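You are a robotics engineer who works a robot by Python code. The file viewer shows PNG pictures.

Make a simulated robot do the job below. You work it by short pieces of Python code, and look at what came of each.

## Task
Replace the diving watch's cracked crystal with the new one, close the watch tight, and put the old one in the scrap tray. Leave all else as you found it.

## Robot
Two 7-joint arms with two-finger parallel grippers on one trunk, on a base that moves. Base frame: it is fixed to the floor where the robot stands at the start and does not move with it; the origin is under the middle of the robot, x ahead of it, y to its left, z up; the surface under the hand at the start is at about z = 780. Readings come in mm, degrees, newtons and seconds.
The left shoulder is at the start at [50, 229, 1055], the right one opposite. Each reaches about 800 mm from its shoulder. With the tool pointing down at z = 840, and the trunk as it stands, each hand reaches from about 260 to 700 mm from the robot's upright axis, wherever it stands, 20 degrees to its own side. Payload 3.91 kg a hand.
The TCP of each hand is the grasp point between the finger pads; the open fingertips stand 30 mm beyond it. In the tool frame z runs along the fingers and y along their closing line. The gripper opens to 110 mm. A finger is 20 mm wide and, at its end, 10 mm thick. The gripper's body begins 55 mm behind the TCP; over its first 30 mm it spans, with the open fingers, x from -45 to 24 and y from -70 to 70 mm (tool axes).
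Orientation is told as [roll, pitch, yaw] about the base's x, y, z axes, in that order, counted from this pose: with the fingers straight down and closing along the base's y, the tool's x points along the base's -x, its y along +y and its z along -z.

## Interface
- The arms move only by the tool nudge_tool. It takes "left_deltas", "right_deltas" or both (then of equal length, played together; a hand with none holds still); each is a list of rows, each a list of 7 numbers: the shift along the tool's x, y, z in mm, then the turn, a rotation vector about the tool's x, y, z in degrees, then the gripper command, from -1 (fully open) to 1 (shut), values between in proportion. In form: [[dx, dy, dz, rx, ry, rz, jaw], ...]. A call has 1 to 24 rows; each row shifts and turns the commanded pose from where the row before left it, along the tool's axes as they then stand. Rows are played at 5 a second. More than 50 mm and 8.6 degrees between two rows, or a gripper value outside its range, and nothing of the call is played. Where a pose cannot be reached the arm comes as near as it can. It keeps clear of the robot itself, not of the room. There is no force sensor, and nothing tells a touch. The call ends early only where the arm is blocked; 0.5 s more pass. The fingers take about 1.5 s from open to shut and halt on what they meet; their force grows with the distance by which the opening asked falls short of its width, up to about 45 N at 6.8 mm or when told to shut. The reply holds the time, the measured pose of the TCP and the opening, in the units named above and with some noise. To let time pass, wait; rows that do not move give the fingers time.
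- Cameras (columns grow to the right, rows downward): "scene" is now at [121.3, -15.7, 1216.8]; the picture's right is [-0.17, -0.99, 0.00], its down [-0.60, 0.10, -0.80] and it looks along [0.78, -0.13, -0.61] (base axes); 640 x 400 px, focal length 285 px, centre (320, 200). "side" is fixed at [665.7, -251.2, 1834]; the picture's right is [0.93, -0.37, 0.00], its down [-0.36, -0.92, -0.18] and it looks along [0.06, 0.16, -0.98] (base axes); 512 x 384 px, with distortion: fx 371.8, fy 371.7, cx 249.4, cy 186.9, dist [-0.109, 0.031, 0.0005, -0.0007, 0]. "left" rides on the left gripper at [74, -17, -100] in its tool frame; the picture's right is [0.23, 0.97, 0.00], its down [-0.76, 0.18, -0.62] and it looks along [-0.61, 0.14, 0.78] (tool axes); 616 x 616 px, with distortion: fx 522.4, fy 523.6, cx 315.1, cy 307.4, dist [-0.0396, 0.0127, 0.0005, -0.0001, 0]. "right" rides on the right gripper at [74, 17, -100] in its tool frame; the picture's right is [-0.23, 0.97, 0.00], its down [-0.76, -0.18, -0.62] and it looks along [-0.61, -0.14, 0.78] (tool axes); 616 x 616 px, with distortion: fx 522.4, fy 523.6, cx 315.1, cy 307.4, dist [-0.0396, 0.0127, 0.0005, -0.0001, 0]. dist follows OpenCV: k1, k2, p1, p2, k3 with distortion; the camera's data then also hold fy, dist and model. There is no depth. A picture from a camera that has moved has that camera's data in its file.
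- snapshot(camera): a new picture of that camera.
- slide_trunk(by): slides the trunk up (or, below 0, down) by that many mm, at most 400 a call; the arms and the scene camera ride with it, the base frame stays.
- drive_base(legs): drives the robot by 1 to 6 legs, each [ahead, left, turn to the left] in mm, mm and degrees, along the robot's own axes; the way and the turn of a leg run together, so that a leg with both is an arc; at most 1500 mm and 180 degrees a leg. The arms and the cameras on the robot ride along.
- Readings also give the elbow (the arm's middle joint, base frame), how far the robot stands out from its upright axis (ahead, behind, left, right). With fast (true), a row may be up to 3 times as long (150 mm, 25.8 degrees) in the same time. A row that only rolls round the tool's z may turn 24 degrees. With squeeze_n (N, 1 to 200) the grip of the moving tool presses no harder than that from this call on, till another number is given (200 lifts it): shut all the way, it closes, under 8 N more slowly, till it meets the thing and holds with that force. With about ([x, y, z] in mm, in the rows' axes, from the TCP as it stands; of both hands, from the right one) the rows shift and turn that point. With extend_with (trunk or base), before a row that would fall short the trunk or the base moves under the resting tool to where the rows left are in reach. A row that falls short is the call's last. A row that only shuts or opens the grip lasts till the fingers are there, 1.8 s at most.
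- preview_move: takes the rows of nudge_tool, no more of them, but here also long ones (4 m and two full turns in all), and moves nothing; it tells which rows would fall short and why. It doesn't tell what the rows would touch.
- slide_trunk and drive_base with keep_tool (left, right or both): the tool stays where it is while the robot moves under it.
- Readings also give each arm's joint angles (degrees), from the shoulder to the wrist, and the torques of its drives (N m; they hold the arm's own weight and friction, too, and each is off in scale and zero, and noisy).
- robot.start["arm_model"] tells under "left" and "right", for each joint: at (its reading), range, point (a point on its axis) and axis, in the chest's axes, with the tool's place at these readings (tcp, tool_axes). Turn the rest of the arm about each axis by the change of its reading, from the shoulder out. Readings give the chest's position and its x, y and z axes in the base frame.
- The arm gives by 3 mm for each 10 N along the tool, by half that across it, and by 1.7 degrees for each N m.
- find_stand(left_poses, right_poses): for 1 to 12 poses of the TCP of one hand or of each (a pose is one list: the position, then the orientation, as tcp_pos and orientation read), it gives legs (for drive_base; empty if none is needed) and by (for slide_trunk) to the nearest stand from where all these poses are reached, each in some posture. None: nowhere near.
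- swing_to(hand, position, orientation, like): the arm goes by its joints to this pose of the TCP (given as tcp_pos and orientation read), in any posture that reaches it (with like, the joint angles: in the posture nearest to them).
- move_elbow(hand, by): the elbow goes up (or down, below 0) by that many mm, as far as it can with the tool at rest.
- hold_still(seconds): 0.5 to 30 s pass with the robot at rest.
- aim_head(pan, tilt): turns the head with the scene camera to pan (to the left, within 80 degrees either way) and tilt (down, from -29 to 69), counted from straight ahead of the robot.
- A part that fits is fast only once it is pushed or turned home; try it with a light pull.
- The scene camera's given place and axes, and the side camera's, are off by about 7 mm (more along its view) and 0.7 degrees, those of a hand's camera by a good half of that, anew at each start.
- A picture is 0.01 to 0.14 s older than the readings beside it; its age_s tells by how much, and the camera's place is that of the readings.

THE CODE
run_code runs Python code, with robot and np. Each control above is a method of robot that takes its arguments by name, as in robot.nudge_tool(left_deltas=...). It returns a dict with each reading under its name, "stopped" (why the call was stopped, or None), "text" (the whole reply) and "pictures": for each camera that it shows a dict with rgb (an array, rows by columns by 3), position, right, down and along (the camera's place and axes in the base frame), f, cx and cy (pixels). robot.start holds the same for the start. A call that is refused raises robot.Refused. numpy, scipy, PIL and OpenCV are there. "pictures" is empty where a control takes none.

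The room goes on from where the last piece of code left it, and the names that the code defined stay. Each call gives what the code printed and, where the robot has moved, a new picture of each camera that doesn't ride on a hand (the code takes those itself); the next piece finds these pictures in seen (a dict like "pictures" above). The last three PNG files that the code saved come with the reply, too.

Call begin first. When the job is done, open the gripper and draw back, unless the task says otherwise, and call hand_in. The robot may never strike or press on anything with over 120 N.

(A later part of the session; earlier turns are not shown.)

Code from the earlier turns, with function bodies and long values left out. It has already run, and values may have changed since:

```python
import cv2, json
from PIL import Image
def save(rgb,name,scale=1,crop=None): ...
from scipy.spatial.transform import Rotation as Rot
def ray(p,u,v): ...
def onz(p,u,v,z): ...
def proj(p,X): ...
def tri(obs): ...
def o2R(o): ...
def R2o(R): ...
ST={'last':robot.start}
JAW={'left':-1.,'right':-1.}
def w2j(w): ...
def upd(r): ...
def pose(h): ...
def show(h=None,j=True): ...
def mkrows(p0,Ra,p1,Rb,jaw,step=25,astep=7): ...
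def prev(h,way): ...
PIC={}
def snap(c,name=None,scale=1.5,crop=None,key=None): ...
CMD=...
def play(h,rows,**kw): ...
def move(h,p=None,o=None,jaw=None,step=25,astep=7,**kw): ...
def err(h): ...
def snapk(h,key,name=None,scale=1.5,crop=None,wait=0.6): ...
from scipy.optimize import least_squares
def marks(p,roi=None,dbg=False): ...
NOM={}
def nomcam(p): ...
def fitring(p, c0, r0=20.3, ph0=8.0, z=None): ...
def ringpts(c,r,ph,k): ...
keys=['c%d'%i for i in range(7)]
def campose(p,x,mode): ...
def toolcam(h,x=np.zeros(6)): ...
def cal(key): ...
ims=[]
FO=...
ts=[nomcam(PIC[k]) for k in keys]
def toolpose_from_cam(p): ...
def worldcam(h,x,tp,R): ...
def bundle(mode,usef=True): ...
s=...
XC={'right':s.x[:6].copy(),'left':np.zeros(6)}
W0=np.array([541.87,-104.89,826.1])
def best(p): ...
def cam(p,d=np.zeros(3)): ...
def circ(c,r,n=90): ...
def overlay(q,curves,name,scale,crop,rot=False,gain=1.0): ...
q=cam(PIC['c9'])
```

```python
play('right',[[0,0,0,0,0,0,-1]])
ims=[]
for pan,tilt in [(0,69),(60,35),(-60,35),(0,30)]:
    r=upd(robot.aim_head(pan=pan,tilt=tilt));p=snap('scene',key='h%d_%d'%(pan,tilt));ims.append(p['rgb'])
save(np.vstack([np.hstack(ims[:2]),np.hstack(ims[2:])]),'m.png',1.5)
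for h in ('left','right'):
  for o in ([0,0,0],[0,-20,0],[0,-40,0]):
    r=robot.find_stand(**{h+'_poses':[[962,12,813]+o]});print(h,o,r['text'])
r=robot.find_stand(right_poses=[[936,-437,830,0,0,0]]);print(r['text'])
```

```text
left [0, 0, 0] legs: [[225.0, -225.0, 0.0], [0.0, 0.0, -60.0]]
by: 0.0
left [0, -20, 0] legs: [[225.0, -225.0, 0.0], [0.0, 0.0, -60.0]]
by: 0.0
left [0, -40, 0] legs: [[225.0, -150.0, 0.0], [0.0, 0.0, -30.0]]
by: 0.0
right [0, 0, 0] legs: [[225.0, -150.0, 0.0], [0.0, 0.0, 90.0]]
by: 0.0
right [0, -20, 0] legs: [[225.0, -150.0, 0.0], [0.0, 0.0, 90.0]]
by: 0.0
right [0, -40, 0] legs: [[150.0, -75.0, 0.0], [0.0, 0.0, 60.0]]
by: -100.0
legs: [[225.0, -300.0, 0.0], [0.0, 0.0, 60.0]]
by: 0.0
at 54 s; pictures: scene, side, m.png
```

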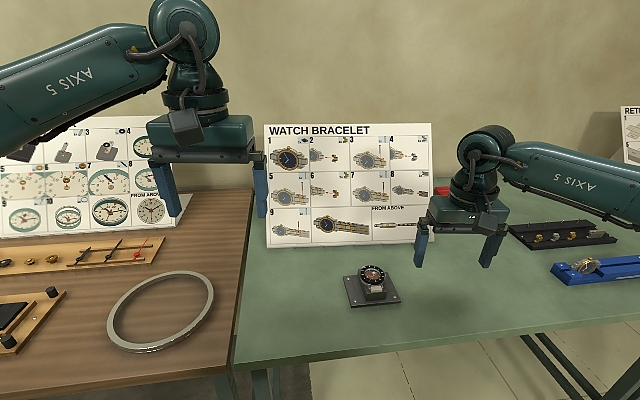

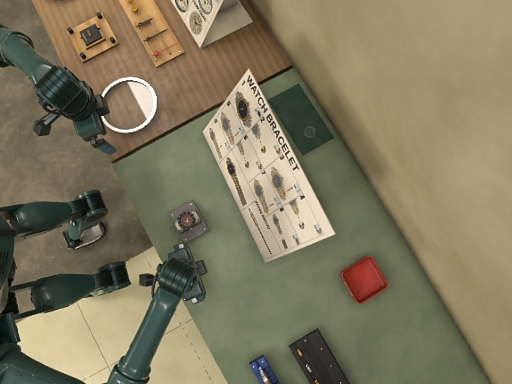

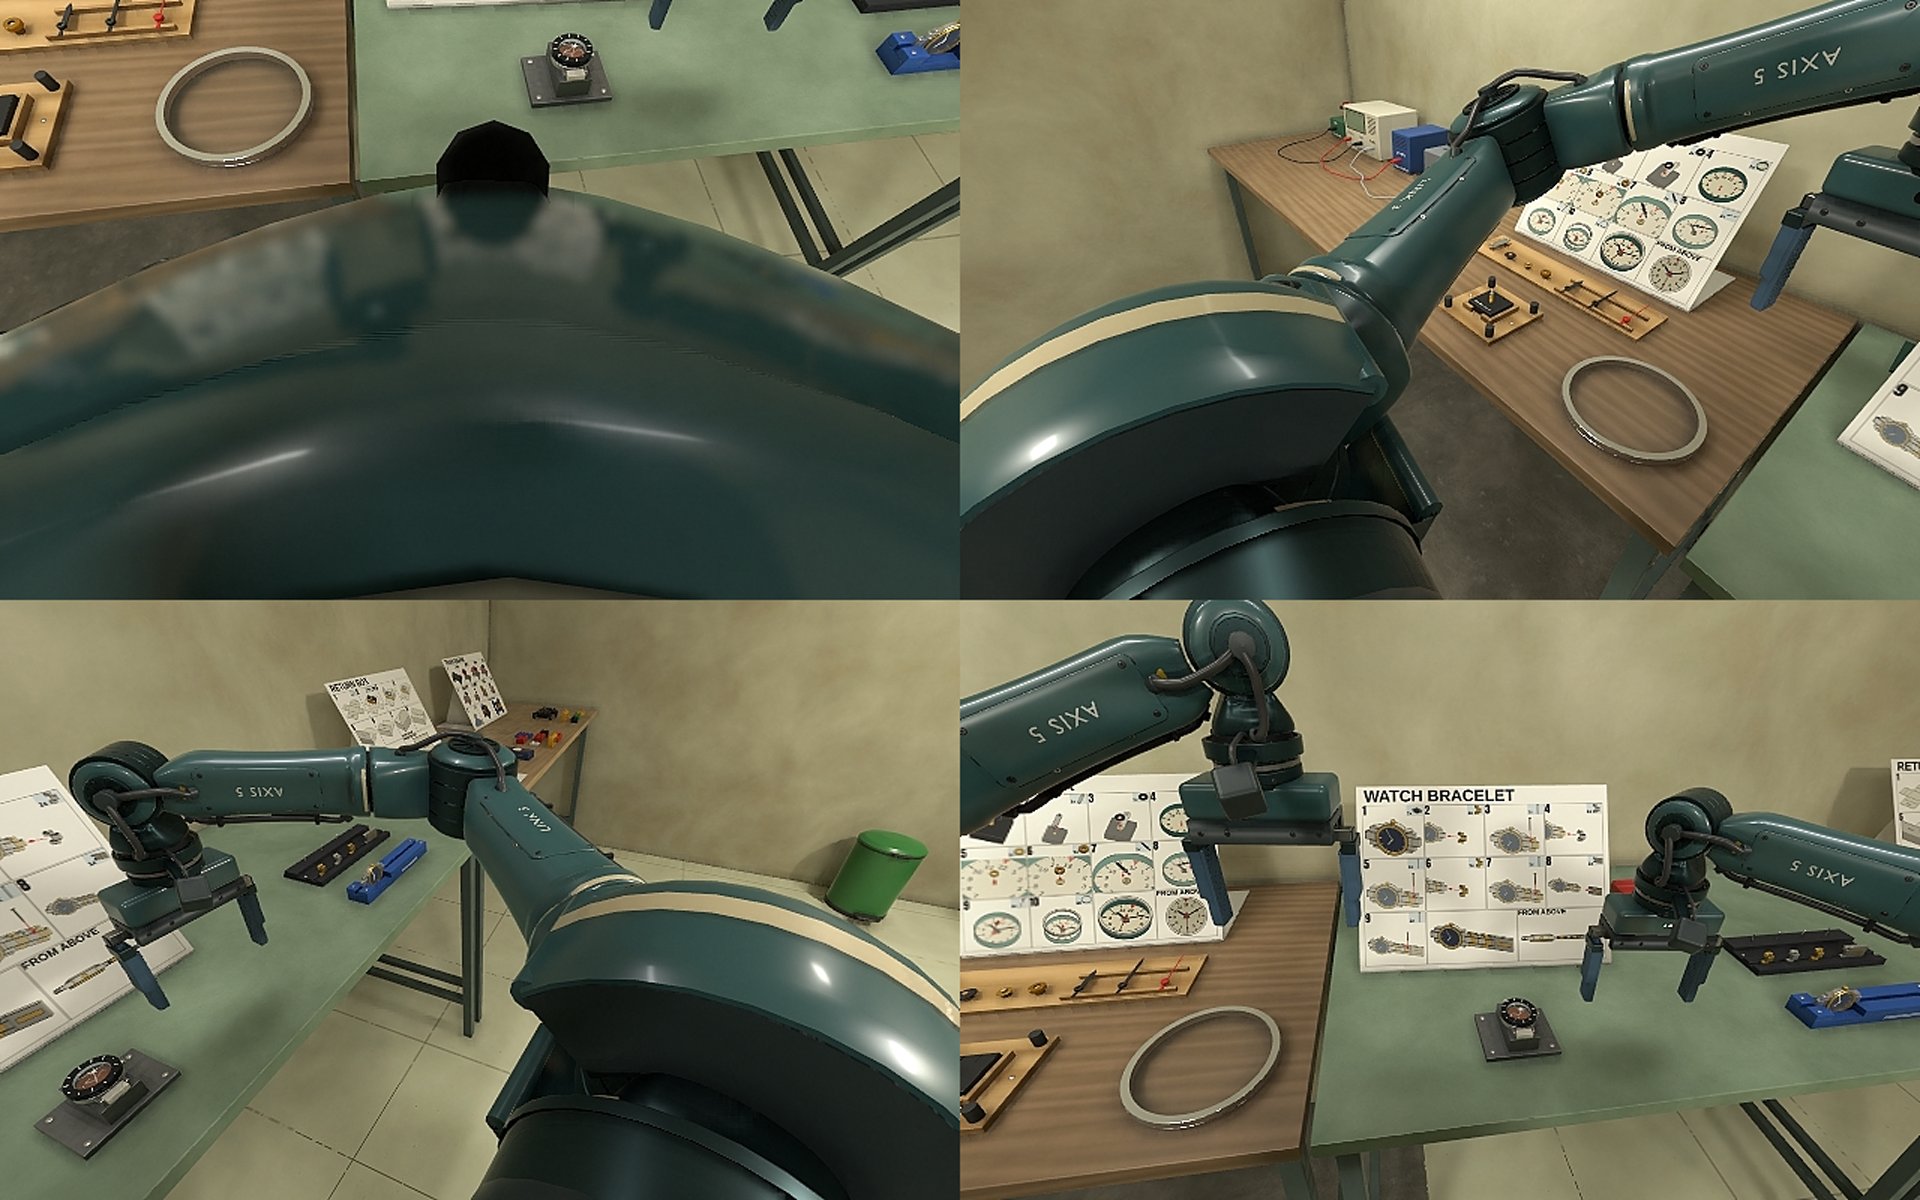

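```python
def sync():
    for h in ('left','right'): CMD[h]=pose(h)
def info():
    r=ST['last'];print({k:r[k] for k in ('robot x, y, heading','stands out','chest position','trunk travel left (down, up)')})
r=upd(robot.slide_trunk(by=200));sync();info();show()
move('right',[480,-200,1050],[0,0,0])
move('right',None,[0,0,-90],astep=20);move('right',None,[0,0,-170],astep=20)
print(prev('right',[([450,-150,1020],[0,-15,-180])])['text'])
move('right',[450,-150,1020],[0,-15,-180]);show('right')
p=snapk('right','b1');save(p['rgb'][::-1,::-1],'b1.png',1.5)
```

```text
{'robot x, y, heading': [0.1, 3.0, 0.0], 'stands out': [568.0, 295.0, 447.0, 491.0], 'chest position': [-0.3, 0.0, 1254.1], 'trunk travel left (down, up)': [-473.0, 30.0]}
left t 57.0 [459.6, 140.7, 1243.6] [0.0, 0.0, 0.1] w 110.0 stopped None
   q [103.2, 32.4, -75.2, 91.1, -77.6, 111.2, -117.5] tau [15.4, -0.01, 5.09, -0.93, -0.01, 0.24, 0.08] elb [312.9, 378.8, 1322.3]
right t 57.0 [519.1, -239.1, 1100.1] [0.2, 0.1, 0.0] w 109.6 stopped None
   q [94.7, 43.7, -90.4, 86.5, -86.6, 93.2, -137.1] tau [10.68, 0.25, 4.91, -0.81, 0.07, -0.02, 0.0] elb [286.3, -429.5, 1272.5]
every row is in reach
right t 61.8 [450.4, -149.1, 1021.9] [0.4, -15.0, 180.0] w 109.6 stopped None
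   q [84.2, 34.1, -90.5, 90.4, -82.5, 95.0, 56.6] tau [9.81, 0.83, 4.02, -0.15, 0.1, -0.04, 0.05] elb [317.1, -385.9, 1226.2]
at 62 s; pictures: scene, side, b1.png
```

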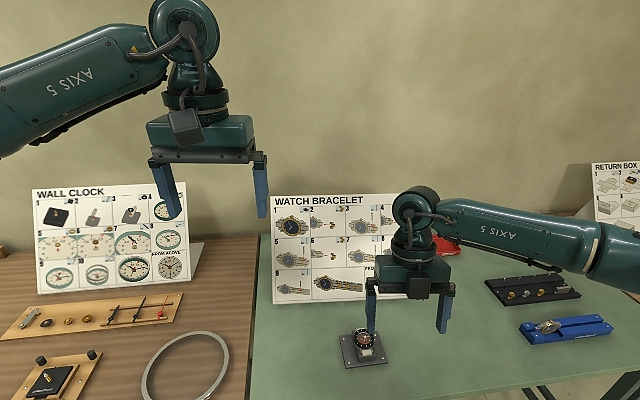

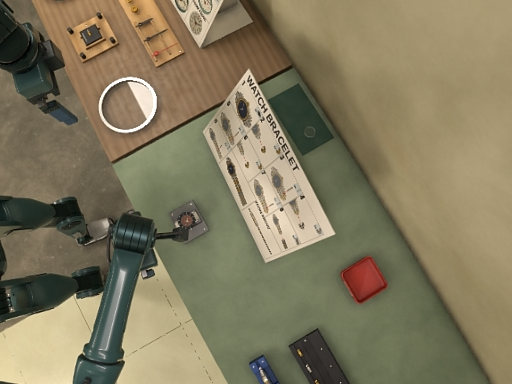

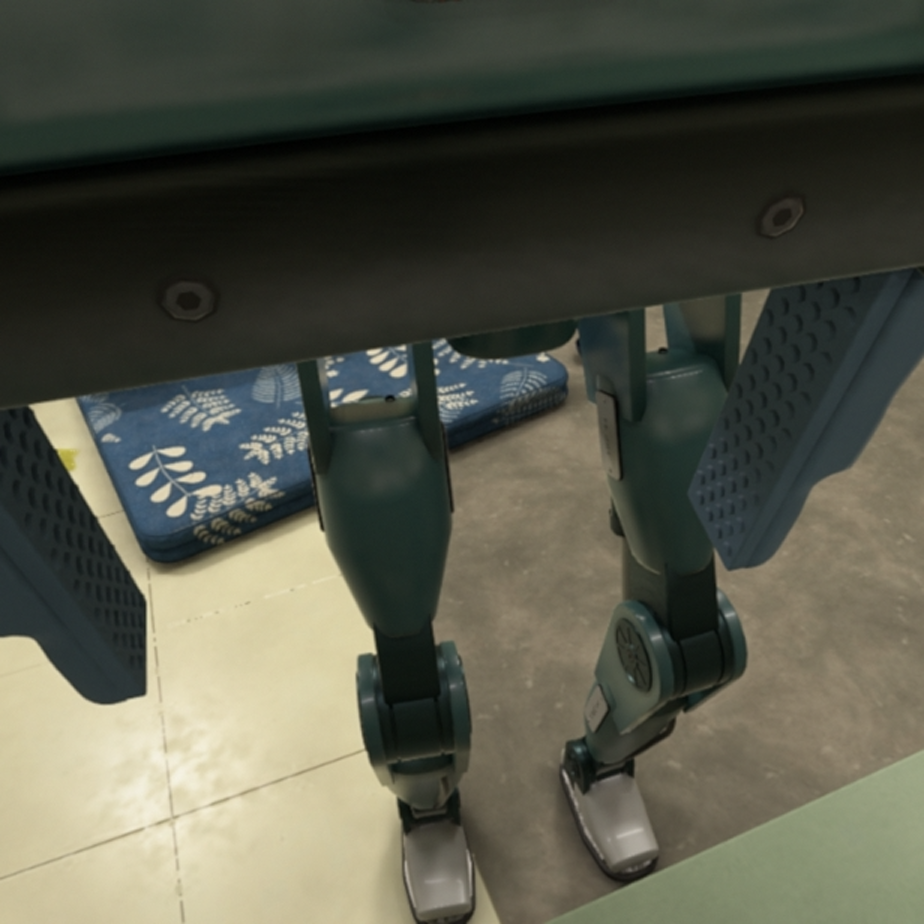

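```python
print(prev('right',[([450,-100,1000],[0,-38,-180])])['text'])
move('right',[450,-100,1000],[0,-38,-180]);show('right')
p=snapk('right','b2');save(p['rgb'][::-1,::-1],'b2.png',1.5)
print(prev('right',[([400,-330,960],[0,-35,-215])])['text'])
move('right',[400,-330,960],[0,-35,-215]);show('right')
p=snapk('right','b3');save(p['rgb'][::-1,::-1],'b3.png',1.5)
```

```text
every row is in reach
right t 63.6 [450.6, -99.0, 1001.4] [0.3, -38.0, 179.8] w 109.6 stopped None
   q [82.5, 16.7, -95.7, 62.8, -65.3, 106.1, 48.2] tau [11.1, 1.87, 3.8, -0.25, 0.28, 0.23, 0.12] elb [352.7, -299.0, 1208.3]
every row is in reach
right t 66.6 [403.4, -329.0, 961.1] [-0.1, -34.9, 145.2] w 109.6 stopped None
   q [76.4, 59.4, -94.2, 81.3, -65.5, 93.2, 54.2] tau [8.82, 3.02, 3.64, -0.27, 0.13, 0.17, 0.1] elb [216.7, -484.7, 1203.8]
at 67 s; pictures: scene, side, b2.png, b3.png
```

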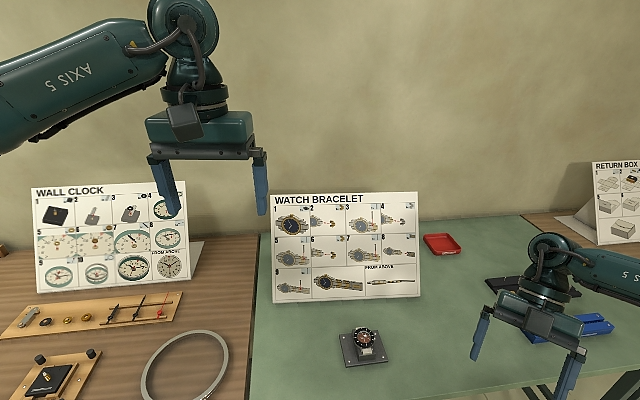

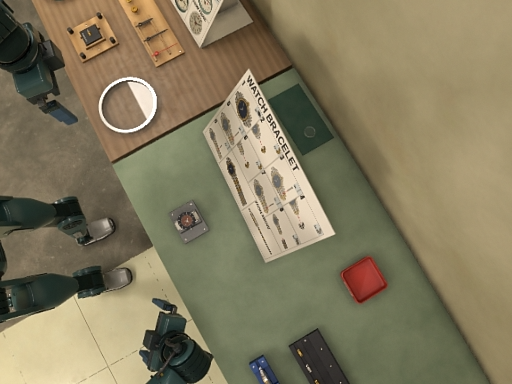

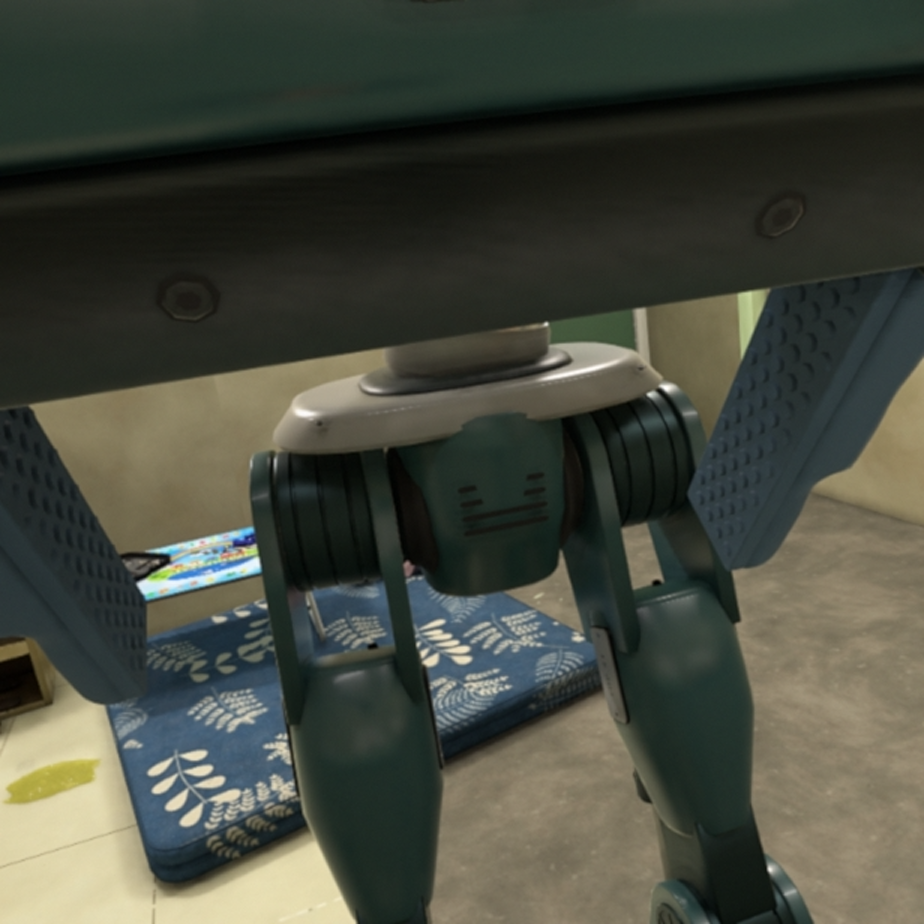

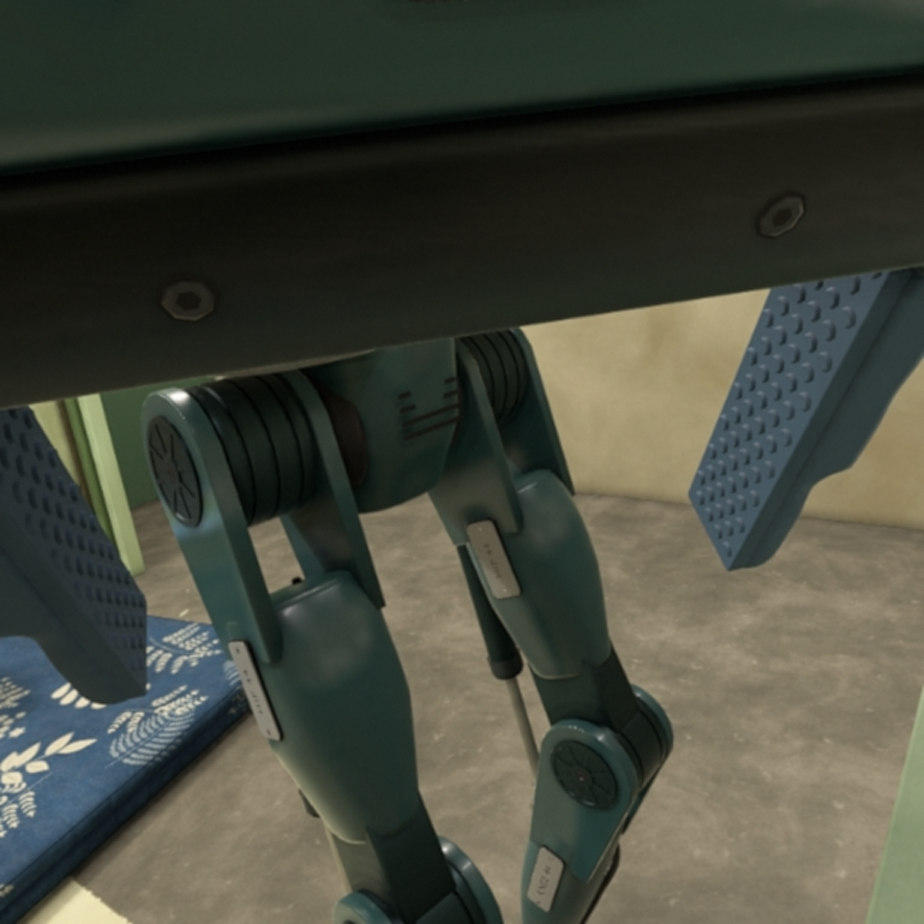

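```python
def unrot(u,v,s=1.5): return 615-((u+.5)/s-.5),615-((v+.5)/s-.5)
b2,b3,b1=cam(PIC['b2']),cam(PIC['b3']),cam(PIC['b1'])
for n,a,b in [('R hip top',(262,455),(170,393)),('R plate end',(290,724),(272,662)),('L plate end',(740,620),(576,493)),('L hip top',(672,385),(515,328)),('vent',(468,533),(407,438)),('L tag top',(600,628),(480,522))]:
    print(n,tri([(b2,*unrot(*a)),(b3,*unrot(*b))]))
print('cushion',[onz(b2,*unrot(u,v),10) for u,v in [(165,885),(600,690),(105,700)]])
print('feet',onz(b1,*unrot(630,880),10),onz(b1,*unrot(440,920),10))
AM=robot.start['arm_model']
def fk(h,q):
    m=AM[h];T=np.eye(4);pts=[]
    for i in range(7):
        a=np.array(m['axis'][i]);pt=np.array(m['point'][i])
        pts.append(T[:3,:3]@pt+T[:3,3])
        R=Rot.from_rotvec(a/np.linalg.norm(a)*np.radians(q[i]-m['at'][i])).as_matrix()
        A=np.eye(4);A[:3,:3]=R;A[:3,3]=pt-R@pt;T=T@A
    return T[:3,:3]@m['tcp']+T[:3,3],T[:3,:3]@np.array(m['tool_axes']).T,np.array(pts)
r=ST['last'];t,R,pts=fk('right',r['right_joint angles']);print(t+r['chest position'],R2o(R),pts+r['chest position'],r['right_tcp_pos'])
for q4 in (2,10,20,30,45):
    q=list(r['right_joint angles']);q[3]=q4;t,R,pts=fk('right',q);print(q4,np.linalg.norm(pts[5]-pts[1]),np.linalg.norm(pts[3]-pts[1]),np.linalg.norm(pts[5]-pts[3]))
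```

```text
R hip top (array([ -41.3 , -166.94,  911.4 ]), [0.3, 0.3])
R plate end (array([  45.18, -179.67,  727.93]), [0.3, 0.3])
L plate end (array([ 47.15, 179.61, 729.34]), [0.4, 0.4])
L hip top (array([ 10.42, 153.45, 908.79]), [11.2, 11.2])
vent (array([ 47.43, -28.92, 847.08]), [0.5, 0.5])
L tag top (array([ 13.45,  73.94, 731.78]), [0.4, 0.4])
cushion [array([-718.43, -556.  ,   10.  ]), array([-1015.33,   408.77,    10.  ]), array([-1510.9 ,  -842.07,    10.  ])]
feet [104.86 120.2   10.  ] [  90.41 -140.12   10.  ]
[ 402.08 -330.73  962.16] [ -0.06 -34.9  145.25] [[  49.4  -165.2  1247.7 ]
 [  49.4  -229.6  1247.7 ]
 [  95.47 -309.63 1236.64]
 [ 219.18 -486.26 1205.45]
 [ 311.32 -468.95 1176.44]
 [ 491.29 -392.84 1117.99]
 [ 465.46 -374.86 1072.88]] [403.0, -329.0, 961.1]
2 610.6121301953328 310.6195632096272 300.69873331851176
10 611.173921323129 310.6195632096272 300.69873331851187
20 607.6911080002893 310.6195632096272 300.6987333185118
30 599.5846483416625 310.6195632096272 300.6987333185119
45 578.9002139874059 310.6195632096272 300.69873331851187
at 67 s; pictures: none, as the robot has not moved
```

```python
move('right',[500,-200,1090],[0,0,-215])
r=upd(robot.slide_trunk(by=-200));sync();info()
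move('right',[542,-105,890],[0,0,-215])
move('right',None,[0,0,-262],astep=20,jaw=w2j(64));show('right');err('right')
def ringtool(p,guess=None,ph0=None,r0=20.04,tilt=False):
    # bezel pose from its marks; returns centre in world (by best pose), in tool frame, phase
    q=cam(p);g=W0 if guess is None else guess
    k,m,ph=fitring(q,g,r0,ph0)
    def pts(x):
        P_=ringpts([0,0,0],r0,x[3],k)
        if tilt: P_=P_@Rot.from_rotvec(np.radians([x[4],x[5],0])).as_matrix().T
        return P_+x[:3]
    s=least_squares(lambda x:(proj(q,pts(x))-m).ravel(),np.r_[g,ph,[0,0] if tilt else []],loss='soft_l1',f_scale=0.4)
    tp,R=best(p)
    return dict(c=s.x[:3],t=R.T@(s.x[:3]-tp),ph=s.x[3],n=len(k),rms=float(np.sqrt(np.mean(s.fun**2))),tilt=s.x[4:],off=s.x[:3]-tp)
move('right',[542,-105,862],None)
p=snapk('right','g0','g0.png');print(ringtool(p));err('right')
```

```text
{'robot x, y, heading': [0.1, 3.0, 0.0], 'stands out': [576.0, 295.0, 447.0, 481.0], 'chest position': [-0.3, 0.6, 1055.4], 'trunk travel left (down, up)': [-274.0, 229.0]}
right t 75.3 [542.8, -103.7, 888.7] [0.0, 0.0, 97.9] w 64.6 stopped None
   q [93.2, 22.5, -90.9, 74.9, -87.1, 91.1, 134.5] tau [11.84, 0.37, 3.9, -1.5, -0.02, -0.09, 0.03] elb [343.2, -327.3, 1071.9]
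right cmd [ 542. -105.  890.] [ 0.  0. 98.] meas-cmd [ 0.8  1.3 -1.3] [-0.  -0.  -0.1]
{'c': array([ 541.38, -104.48,  825.91]), 't': array([ 1.06, -0.2 , 34.46]), 'ph': np.float64(7.977266762813824), 'n': 11, 'rms': 0.12467177261506328, 'tilt': array([], dtype=float64), 'off': array([  0.28,  -0.99, -34.46])}
right cmd [ 542. -105.  862.] [ 0.  0. 98.] meas-cmd [ 0.1  0.9 -1.4] [-0.11  0.08  0.2 ]
at 77 s; pictures: scene, side, g0.png
```

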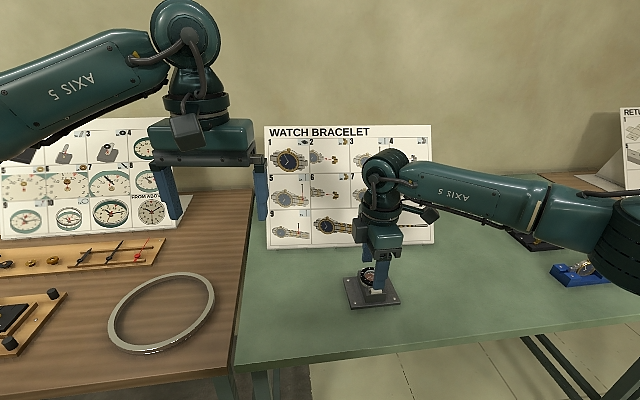

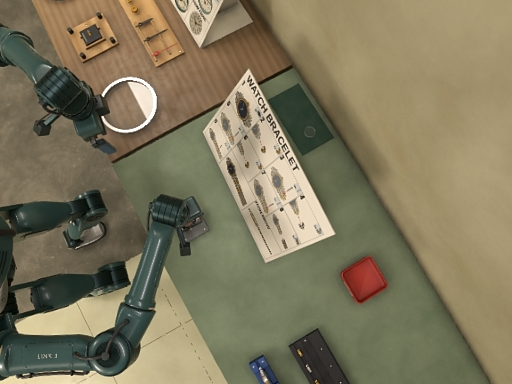

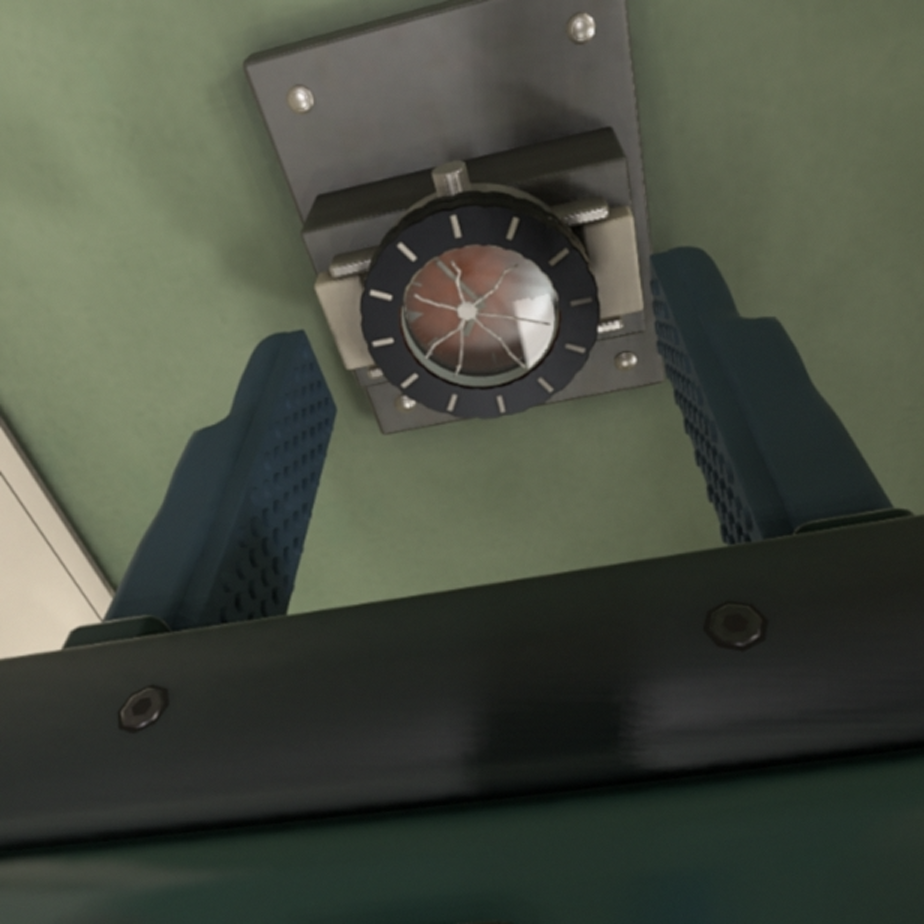

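```python
print(prev('left',[([520,60,950],[0,-20,-45]),([530,40,855],[0,-42,-90])])['text'])
move('left',[520,70,950],[0,-20,-45]);move('left',[530,60,900],[0,-42,-90]);move('left',[530,35,858],[0,-42,-90]);show('left')
def rel(h,d,**kw): return move(h,CMD[h][0]+np.array(d,float),None,**kw)
def servo(target,guess=None,tol=0.3,n=4,key='sv'):
    for i in range(n):
        p=snapk('right',key,wait=0.5);f=ringtool(p,guess);e=f['off']-np.array(target)
        print('off',f['off'],'c',f['c'],'ph %.2f n %d rms %.2f'%(f['ph'],f['n'],f['rms']))
        if np.abs(e).max()<tol or i==n-1: break
        assert f['n']>=7 and f['rms']<0.6 and np.abs(e).max()<15
        rel('right',e,step=5)
    return f
servo([0,0,-25.7]);err('right')
save(PIC['sv']['rgb'],'g0.png',1.5)
p=snapk('left','l0');save(p['rgb'][::-1,::-1],'l0.png',2)
```

```text
left hand would fall short: row 2 (row 2: joint 7 at its end (1 is at the shoulder); short by 75.0 mm and 39.0 degrees; another posture of the arm reaches the last pose; with extend_with the robot looks for a place from which the rows are in reach)
left t 80.3 [526.3, 58.5, 893.3] [-1.5, -24.3, -53.4] w 110.0 stopped None
   q [85.9, 32.1, -82.7, 94.0, -95.2, 71.1, -172.0] tau [15.76, 0.82, 5.38, 0.79, -0.15, -0.22, 0.08] elb [325.0, 377.3, 1040.0]
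off [  0.26  -0.96 -34.52] c [ 541.42 -104.44  825.9 ] ph 7.98 n 10 rms 0.15
off [  0.29   0.01 -25.48] c [ 542.05 -104.11  825.32] ph 7.95 n 10 rms 0.11
right cmd [ 542.26 -105.96  853.18] [ 0.  0. 98.] meas-cmd [-0.36  1.36 -1.28] [-0.11  0.08  0.2 ]
at 83 s; pictures: scene, side, g0.png, l0.png
```

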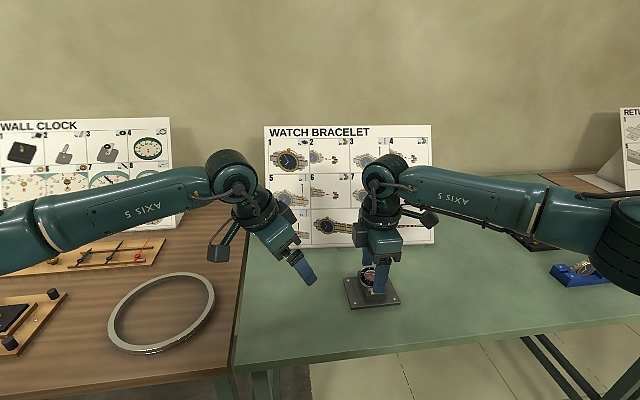

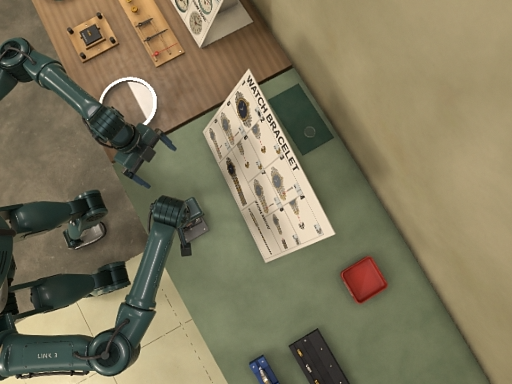

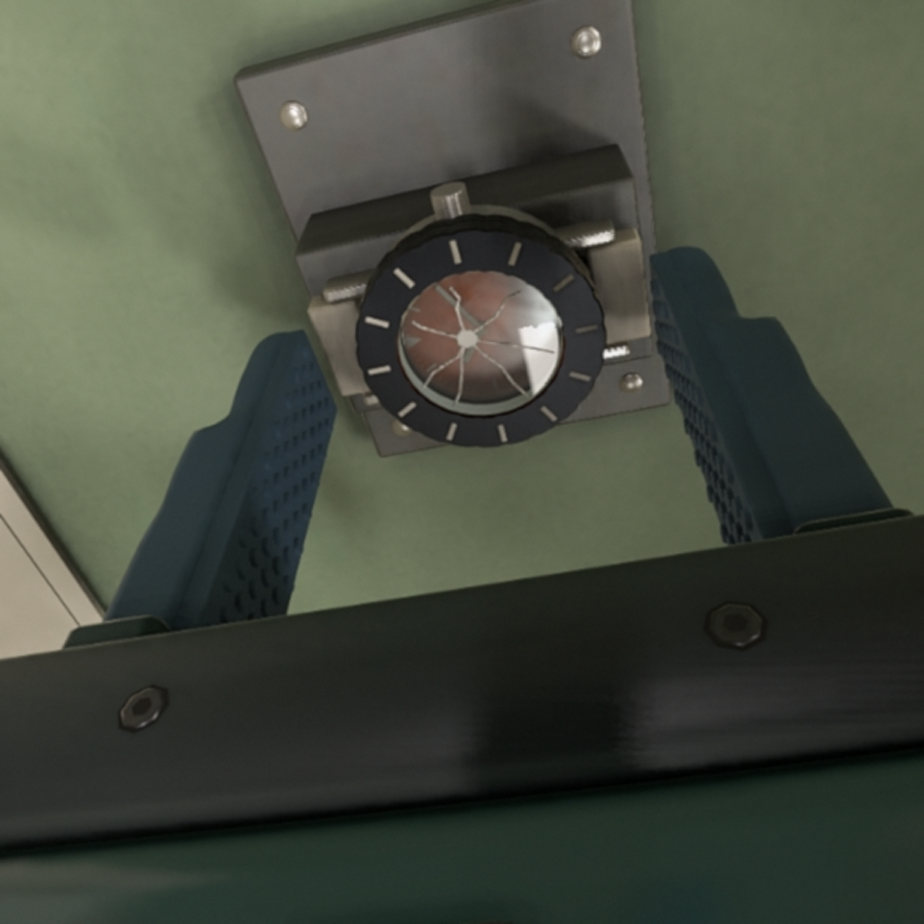

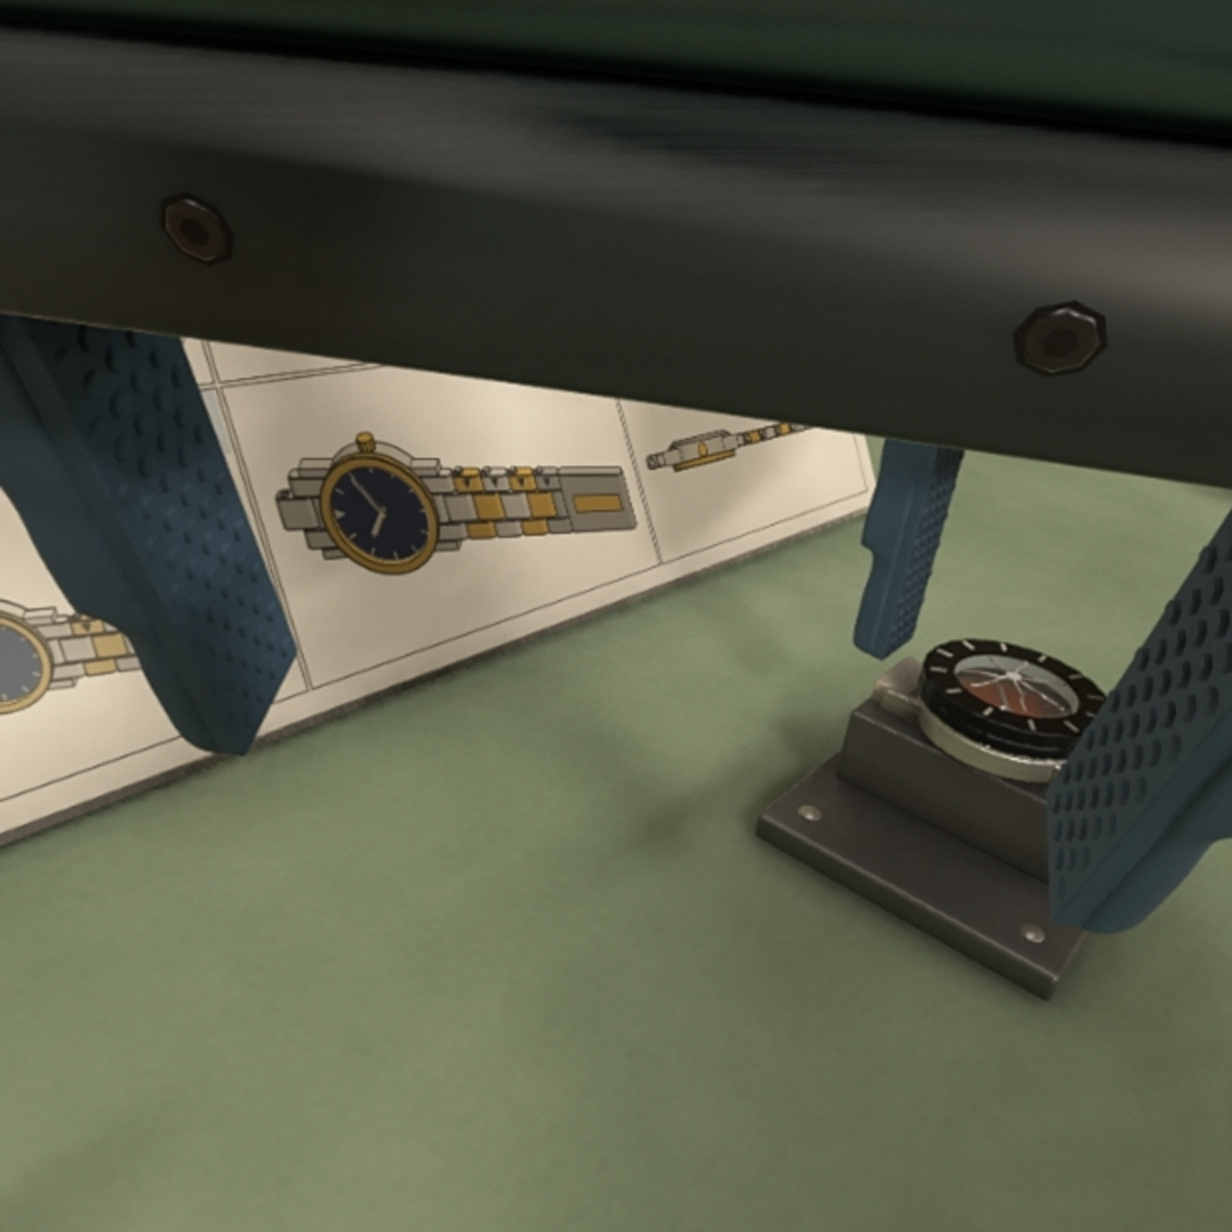

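```python
class Short(Exception): pass
def play(h,rows,**kw):
    r=None
    for i in range(0,len(rows),24):
        ch=rows[i:i+24]
        r=upd(robot.nudge_tool(**{h+'_deltas':ch},**kw))
        JAW[h]=ch[-1][6]
        p,R=CMD[h]
        for row in ch:
            p=p+R@np.array(row[:3]);R=R@Rot.from_rotvec(np.radians(row[3:6])).as_matrix()
        CMD[h]=(p,R)
        pm,Rm=pose(h)
        if r['stopped'] or 'short' in r['text'] or np.linalg.norm(pm-p)>12 or np.degrees(Rot.from_matrix(Rm@R.T).magnitude())>8:
            print(r['text']);CMD[h]=pose(h);raise Short(str(r['stopped']))
    return r
def pmove(h,p,o,**kw):
    p=CMD[h][0] if p is None else p;o=CMD[h][1] if o is None else o
    t=prev(h,[(p,o)])['text']
    if 'every row is in reach' not in t: print(t);raise Short('preview')
    return move(h,p,o,**kw)
CMD['left']=pose('left')
pmove('left',[450,0,900],[0,-30,-35]);show('left')
pmove('left',[432,-35,855],[0,-42,-45]);show('left');err('left')
p=snapk('left','l0');save(p['rgb'][::-1,::-1],'l0.png',2)
```

```text
left t 84.0 [447.5, 2.1, 899.3] [0.1, -30.4, -35.2] w 110.0 stopped None
   q [89.7, 27.5, -87.4, 114.5, -113.6, 73.9, -125.3] tau [14.26, 1.16, 5.4, -0.21, -0.4, -0.12, 0.03] elb [335.5, 354.3, 1051.8]
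left t 85.0 [430.6, -35.0, 854.7] [-0.2, -42.0, -44.9] w 110.0 stopped None
   q [81.1, 27.7, -91.9, 119.1, -133.4, 61.4, -124.1] tau [13.12, 0.53, 5.6, 1.02, -0.52, -0.08, 0.13] elb [330.5, 355.2, 1006.6]
left cmd [432. -35. 855.] [ -0. -42. -45.] meas-cmd [-1.4 -0.  -0.3] [-0.11  0.11 -0.03]
at 86 s; pictures: scene, side, l0.png
```

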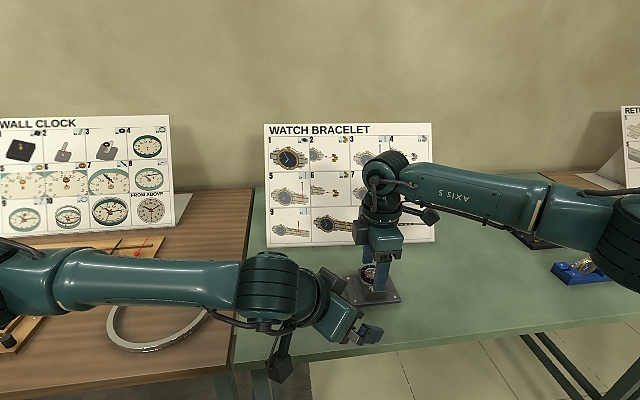

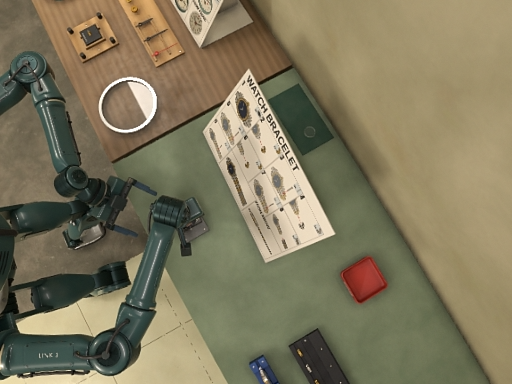

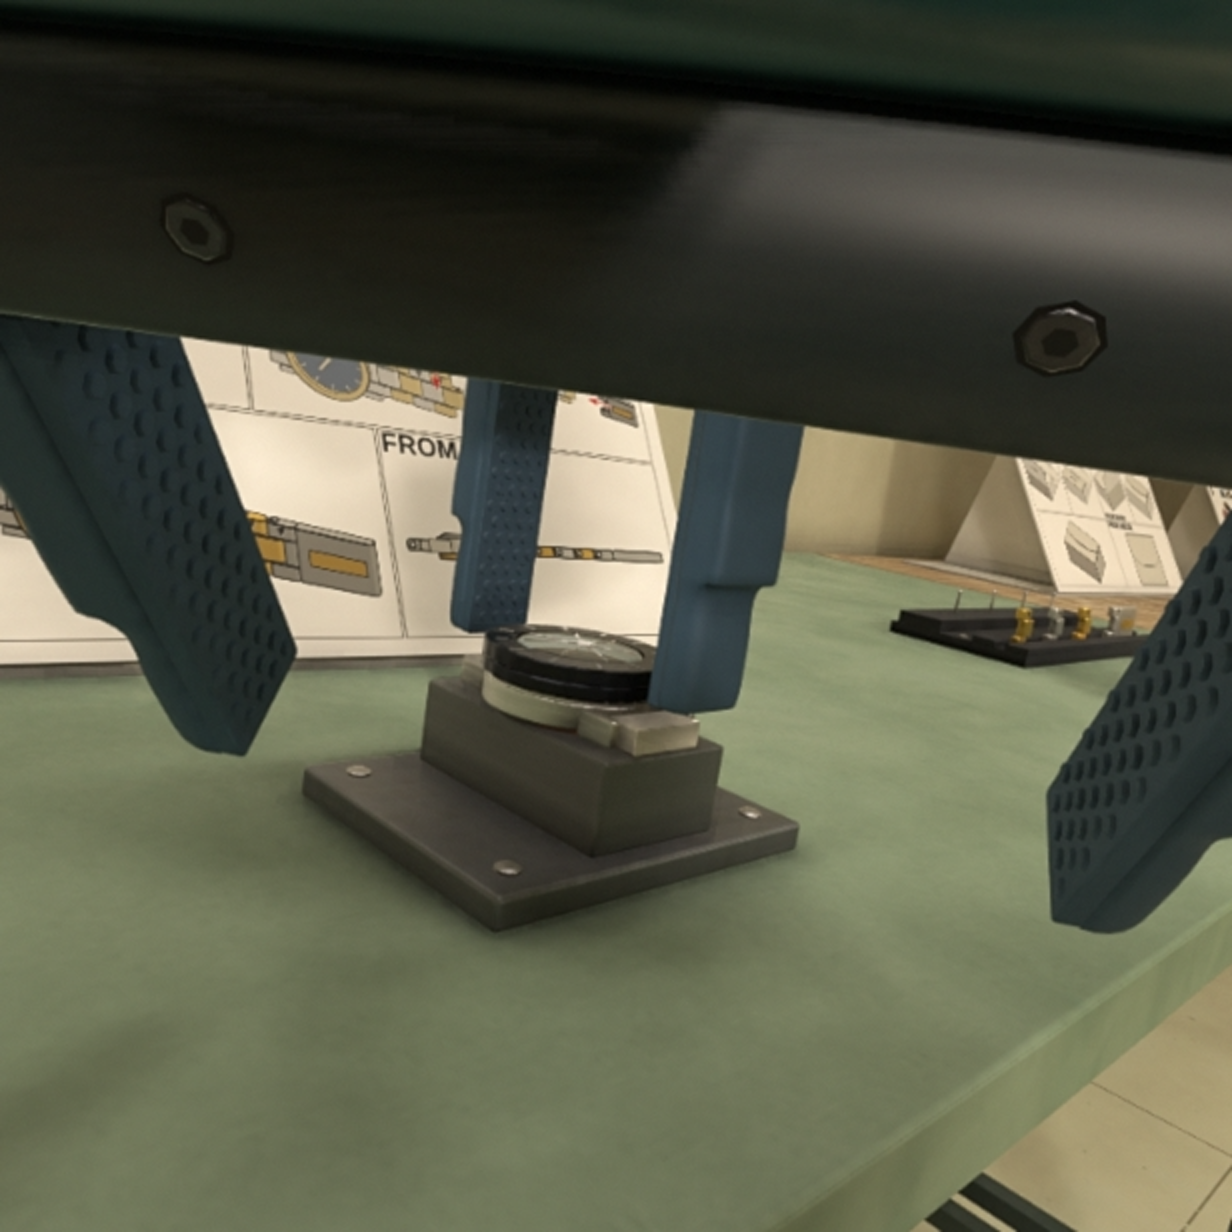

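```python
def both(tag,lc=(190,200,430,360),rc=(190,110,450,340),name='m.png'):
    pr=snapk('right',tag+'r',wait=0.5);pl=snapk('left',tag+'l',wait=0)
    x0,y0,x1,y1=rc;a=cv2.resize(pr['rgb'][y0:y1,x0:x1][::-1,::-1],None,fx=3,fy=3,interpolation=cv2.INTER_CUBIC)
    x0,y0,x1,y1=lc;b=cv2.resize(pl['rgb'][y0:y1,x0:x1][::-1,::-1],None,fx=4,fy=4,interpolation=cv2.INTER_CUBIC)
    H=max(a.shape[0],b.shape[0]);im=np.zeros((H,a.shape[1]+b.shape[1],3),np.uint8)
    im[:a.shape[0],:a.shape[1]]=a;im[:b.shape[0],a.shape[1]:]=b
    im=(255*(im/255.)**(1/1.3)).astype(np.uint8)
    if name: Image.fromarray(im).save(name)
    return pr,im
def rep(p,guess=None,tilt=False):
    f=ringtool(p,guess,tilt=tilt);r=ST['last']
    print('yaw %.1f'%R2o(best(p)[1])[2],'w',r['right_width'],'tau7',r['right_joint torques'][6],'q7',r['right_joint angles'][6],'t',f['t'],'c',f['c'],'ph %.2f n %d rms %.2f'%(f['ph'],f['n'],f['rms']),f['tilt'])
    return f
servo([0,0,-25.6])
play('right',[[0,0,0,0,0,0,w2j(54)]])
play('right',[[0,0,0,0,0,0,1]],squeeze_n=45)
pr,_=both('u0');rep(pr);err('right')
```

```text
off [  0.29   0.1  -25.69] c [ 542.05 -104.01  825.15] ph 7.95 n 8 rms 0.13
yaw 98.1 w 46.6 tau7 0.04 q7 134.3 t [ 0.06 -0.   25.52] c [ 541.75 -104.18  825.33] ph 7.94 n 11 rms 0.14 []
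right cmd [ 542.26 -105.96  853.18] [ 0.  0. 98.] meas-cmd [-0.36  1.36 -1.28] [-0.11  0.08  0.2 ]
at 88 s; pictures: scene, side, m.png
```

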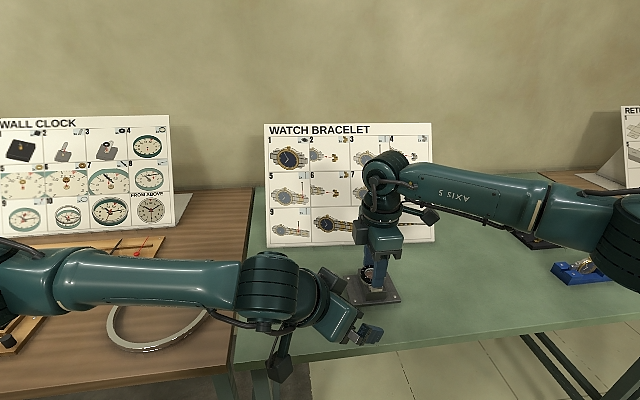

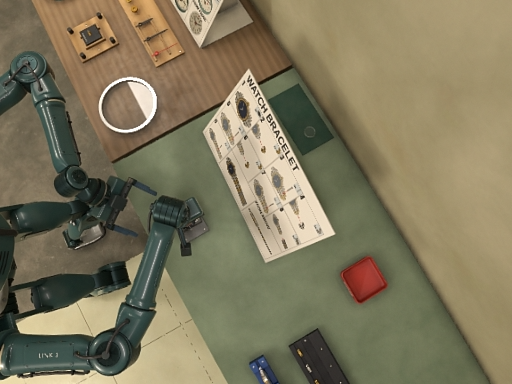

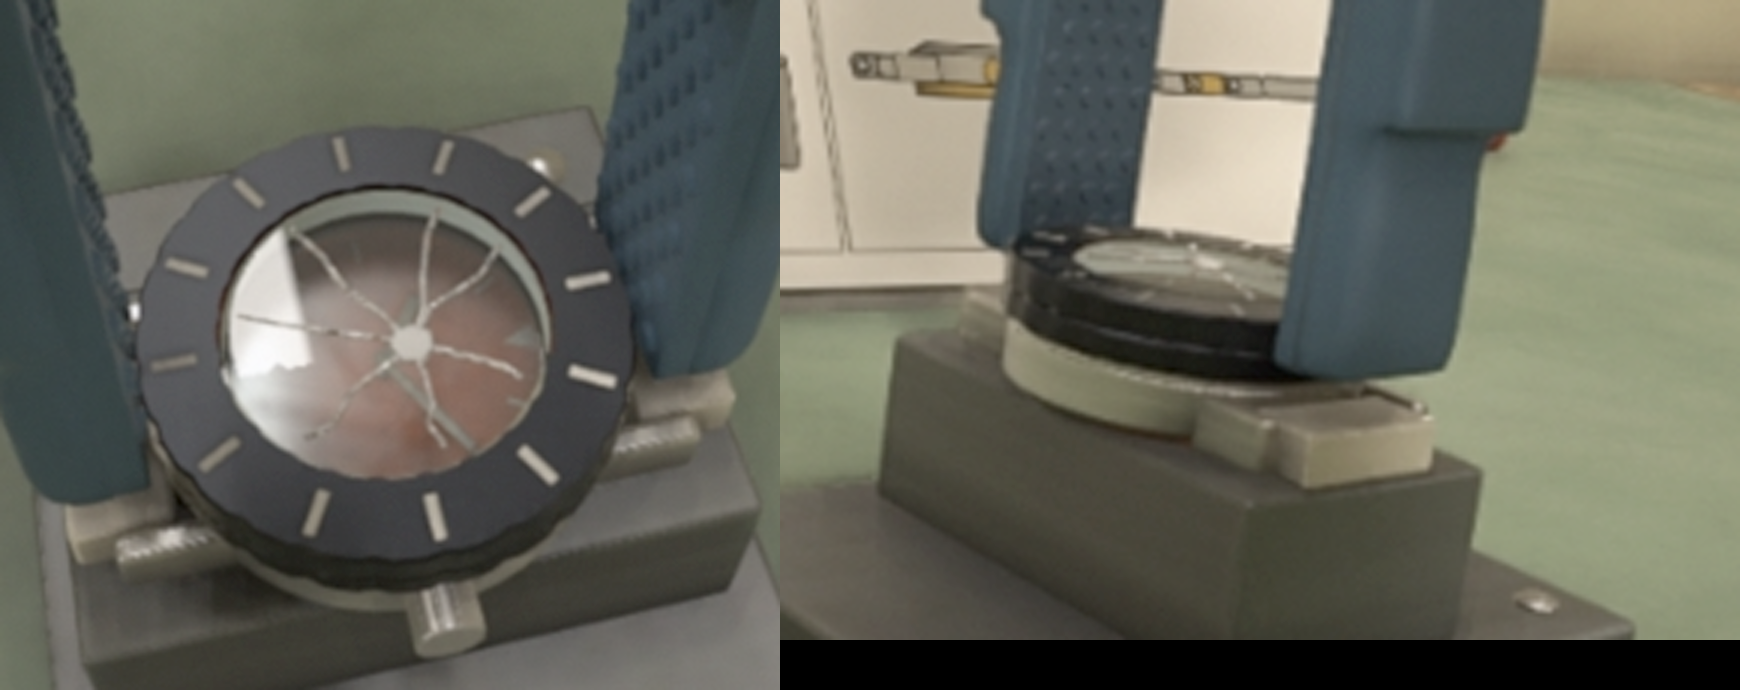

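```python
def twist(deg,dz=0.,step=6,**kw):
    # deg>0: anticlockwise seen from above; dz>0: up
    n=max(1,int(np.ceil(abs(deg)/step)))
    return play('right',[[0,0,-dz/n,0,0,-deg/n,JAW['right']]]*n,**kw)
for d in (4,4,6,8):
    twist(d,step=2);print(ST['last']['right_joint torques']);p=snapk('right','t');rep(p)
pr,_=both('u1');err('right')
```

```text
[11.78, 0.61, 4.62, -1.25, -0.41, -0.4, -0.16]
yaw 101.7 w 46.6 tau7 -0.2 q7 130.7 t [-0.08 -0.03 25.75] c [ 541.73 -104.77  825.24] ph 11.42 n 12 rms 0.39 []
[11.27, 1.09, 4.79, -0.79, -0.32, -0.46, -0.15]
yaw 105.5 w 46.6 tau7 -0.14 q7 126.8 t [ 0.06  0.02 25.51] c [ 541.65 -104.53  826.13] ph -14.77 n 10 rms 0.15 []
[11.88, 1.22, 4.5, -1.0, -0.54, -0.58, -0.09]
yaw 111.8 w 46.6 tau7 -0.02 q7 120.5 t [-0.07 -0.01 25.73] c [ 542.76 -104.19  825.13] ph -8.49 n 12 rms 0.47 []
[11.81, 1.08, 4.45, -0.93, -0.3, -0.34, -0.07]
yaw 119.7 w 46.6 tau7 0.02 q7 112.8 t [-0.17 -0.   25.89] c [ 542.82 -104.19  824.95] ph -0.38 n 9 rms 0.34 []
right cmd [ 542.26 -105.96  853.18] [  0.   0. 120.] meas-cmd [ 1.14  1.86 -1.58] [-0.04 -0.14 -0.3 ]
at 94 s; pictures: scene, side, m.png
```

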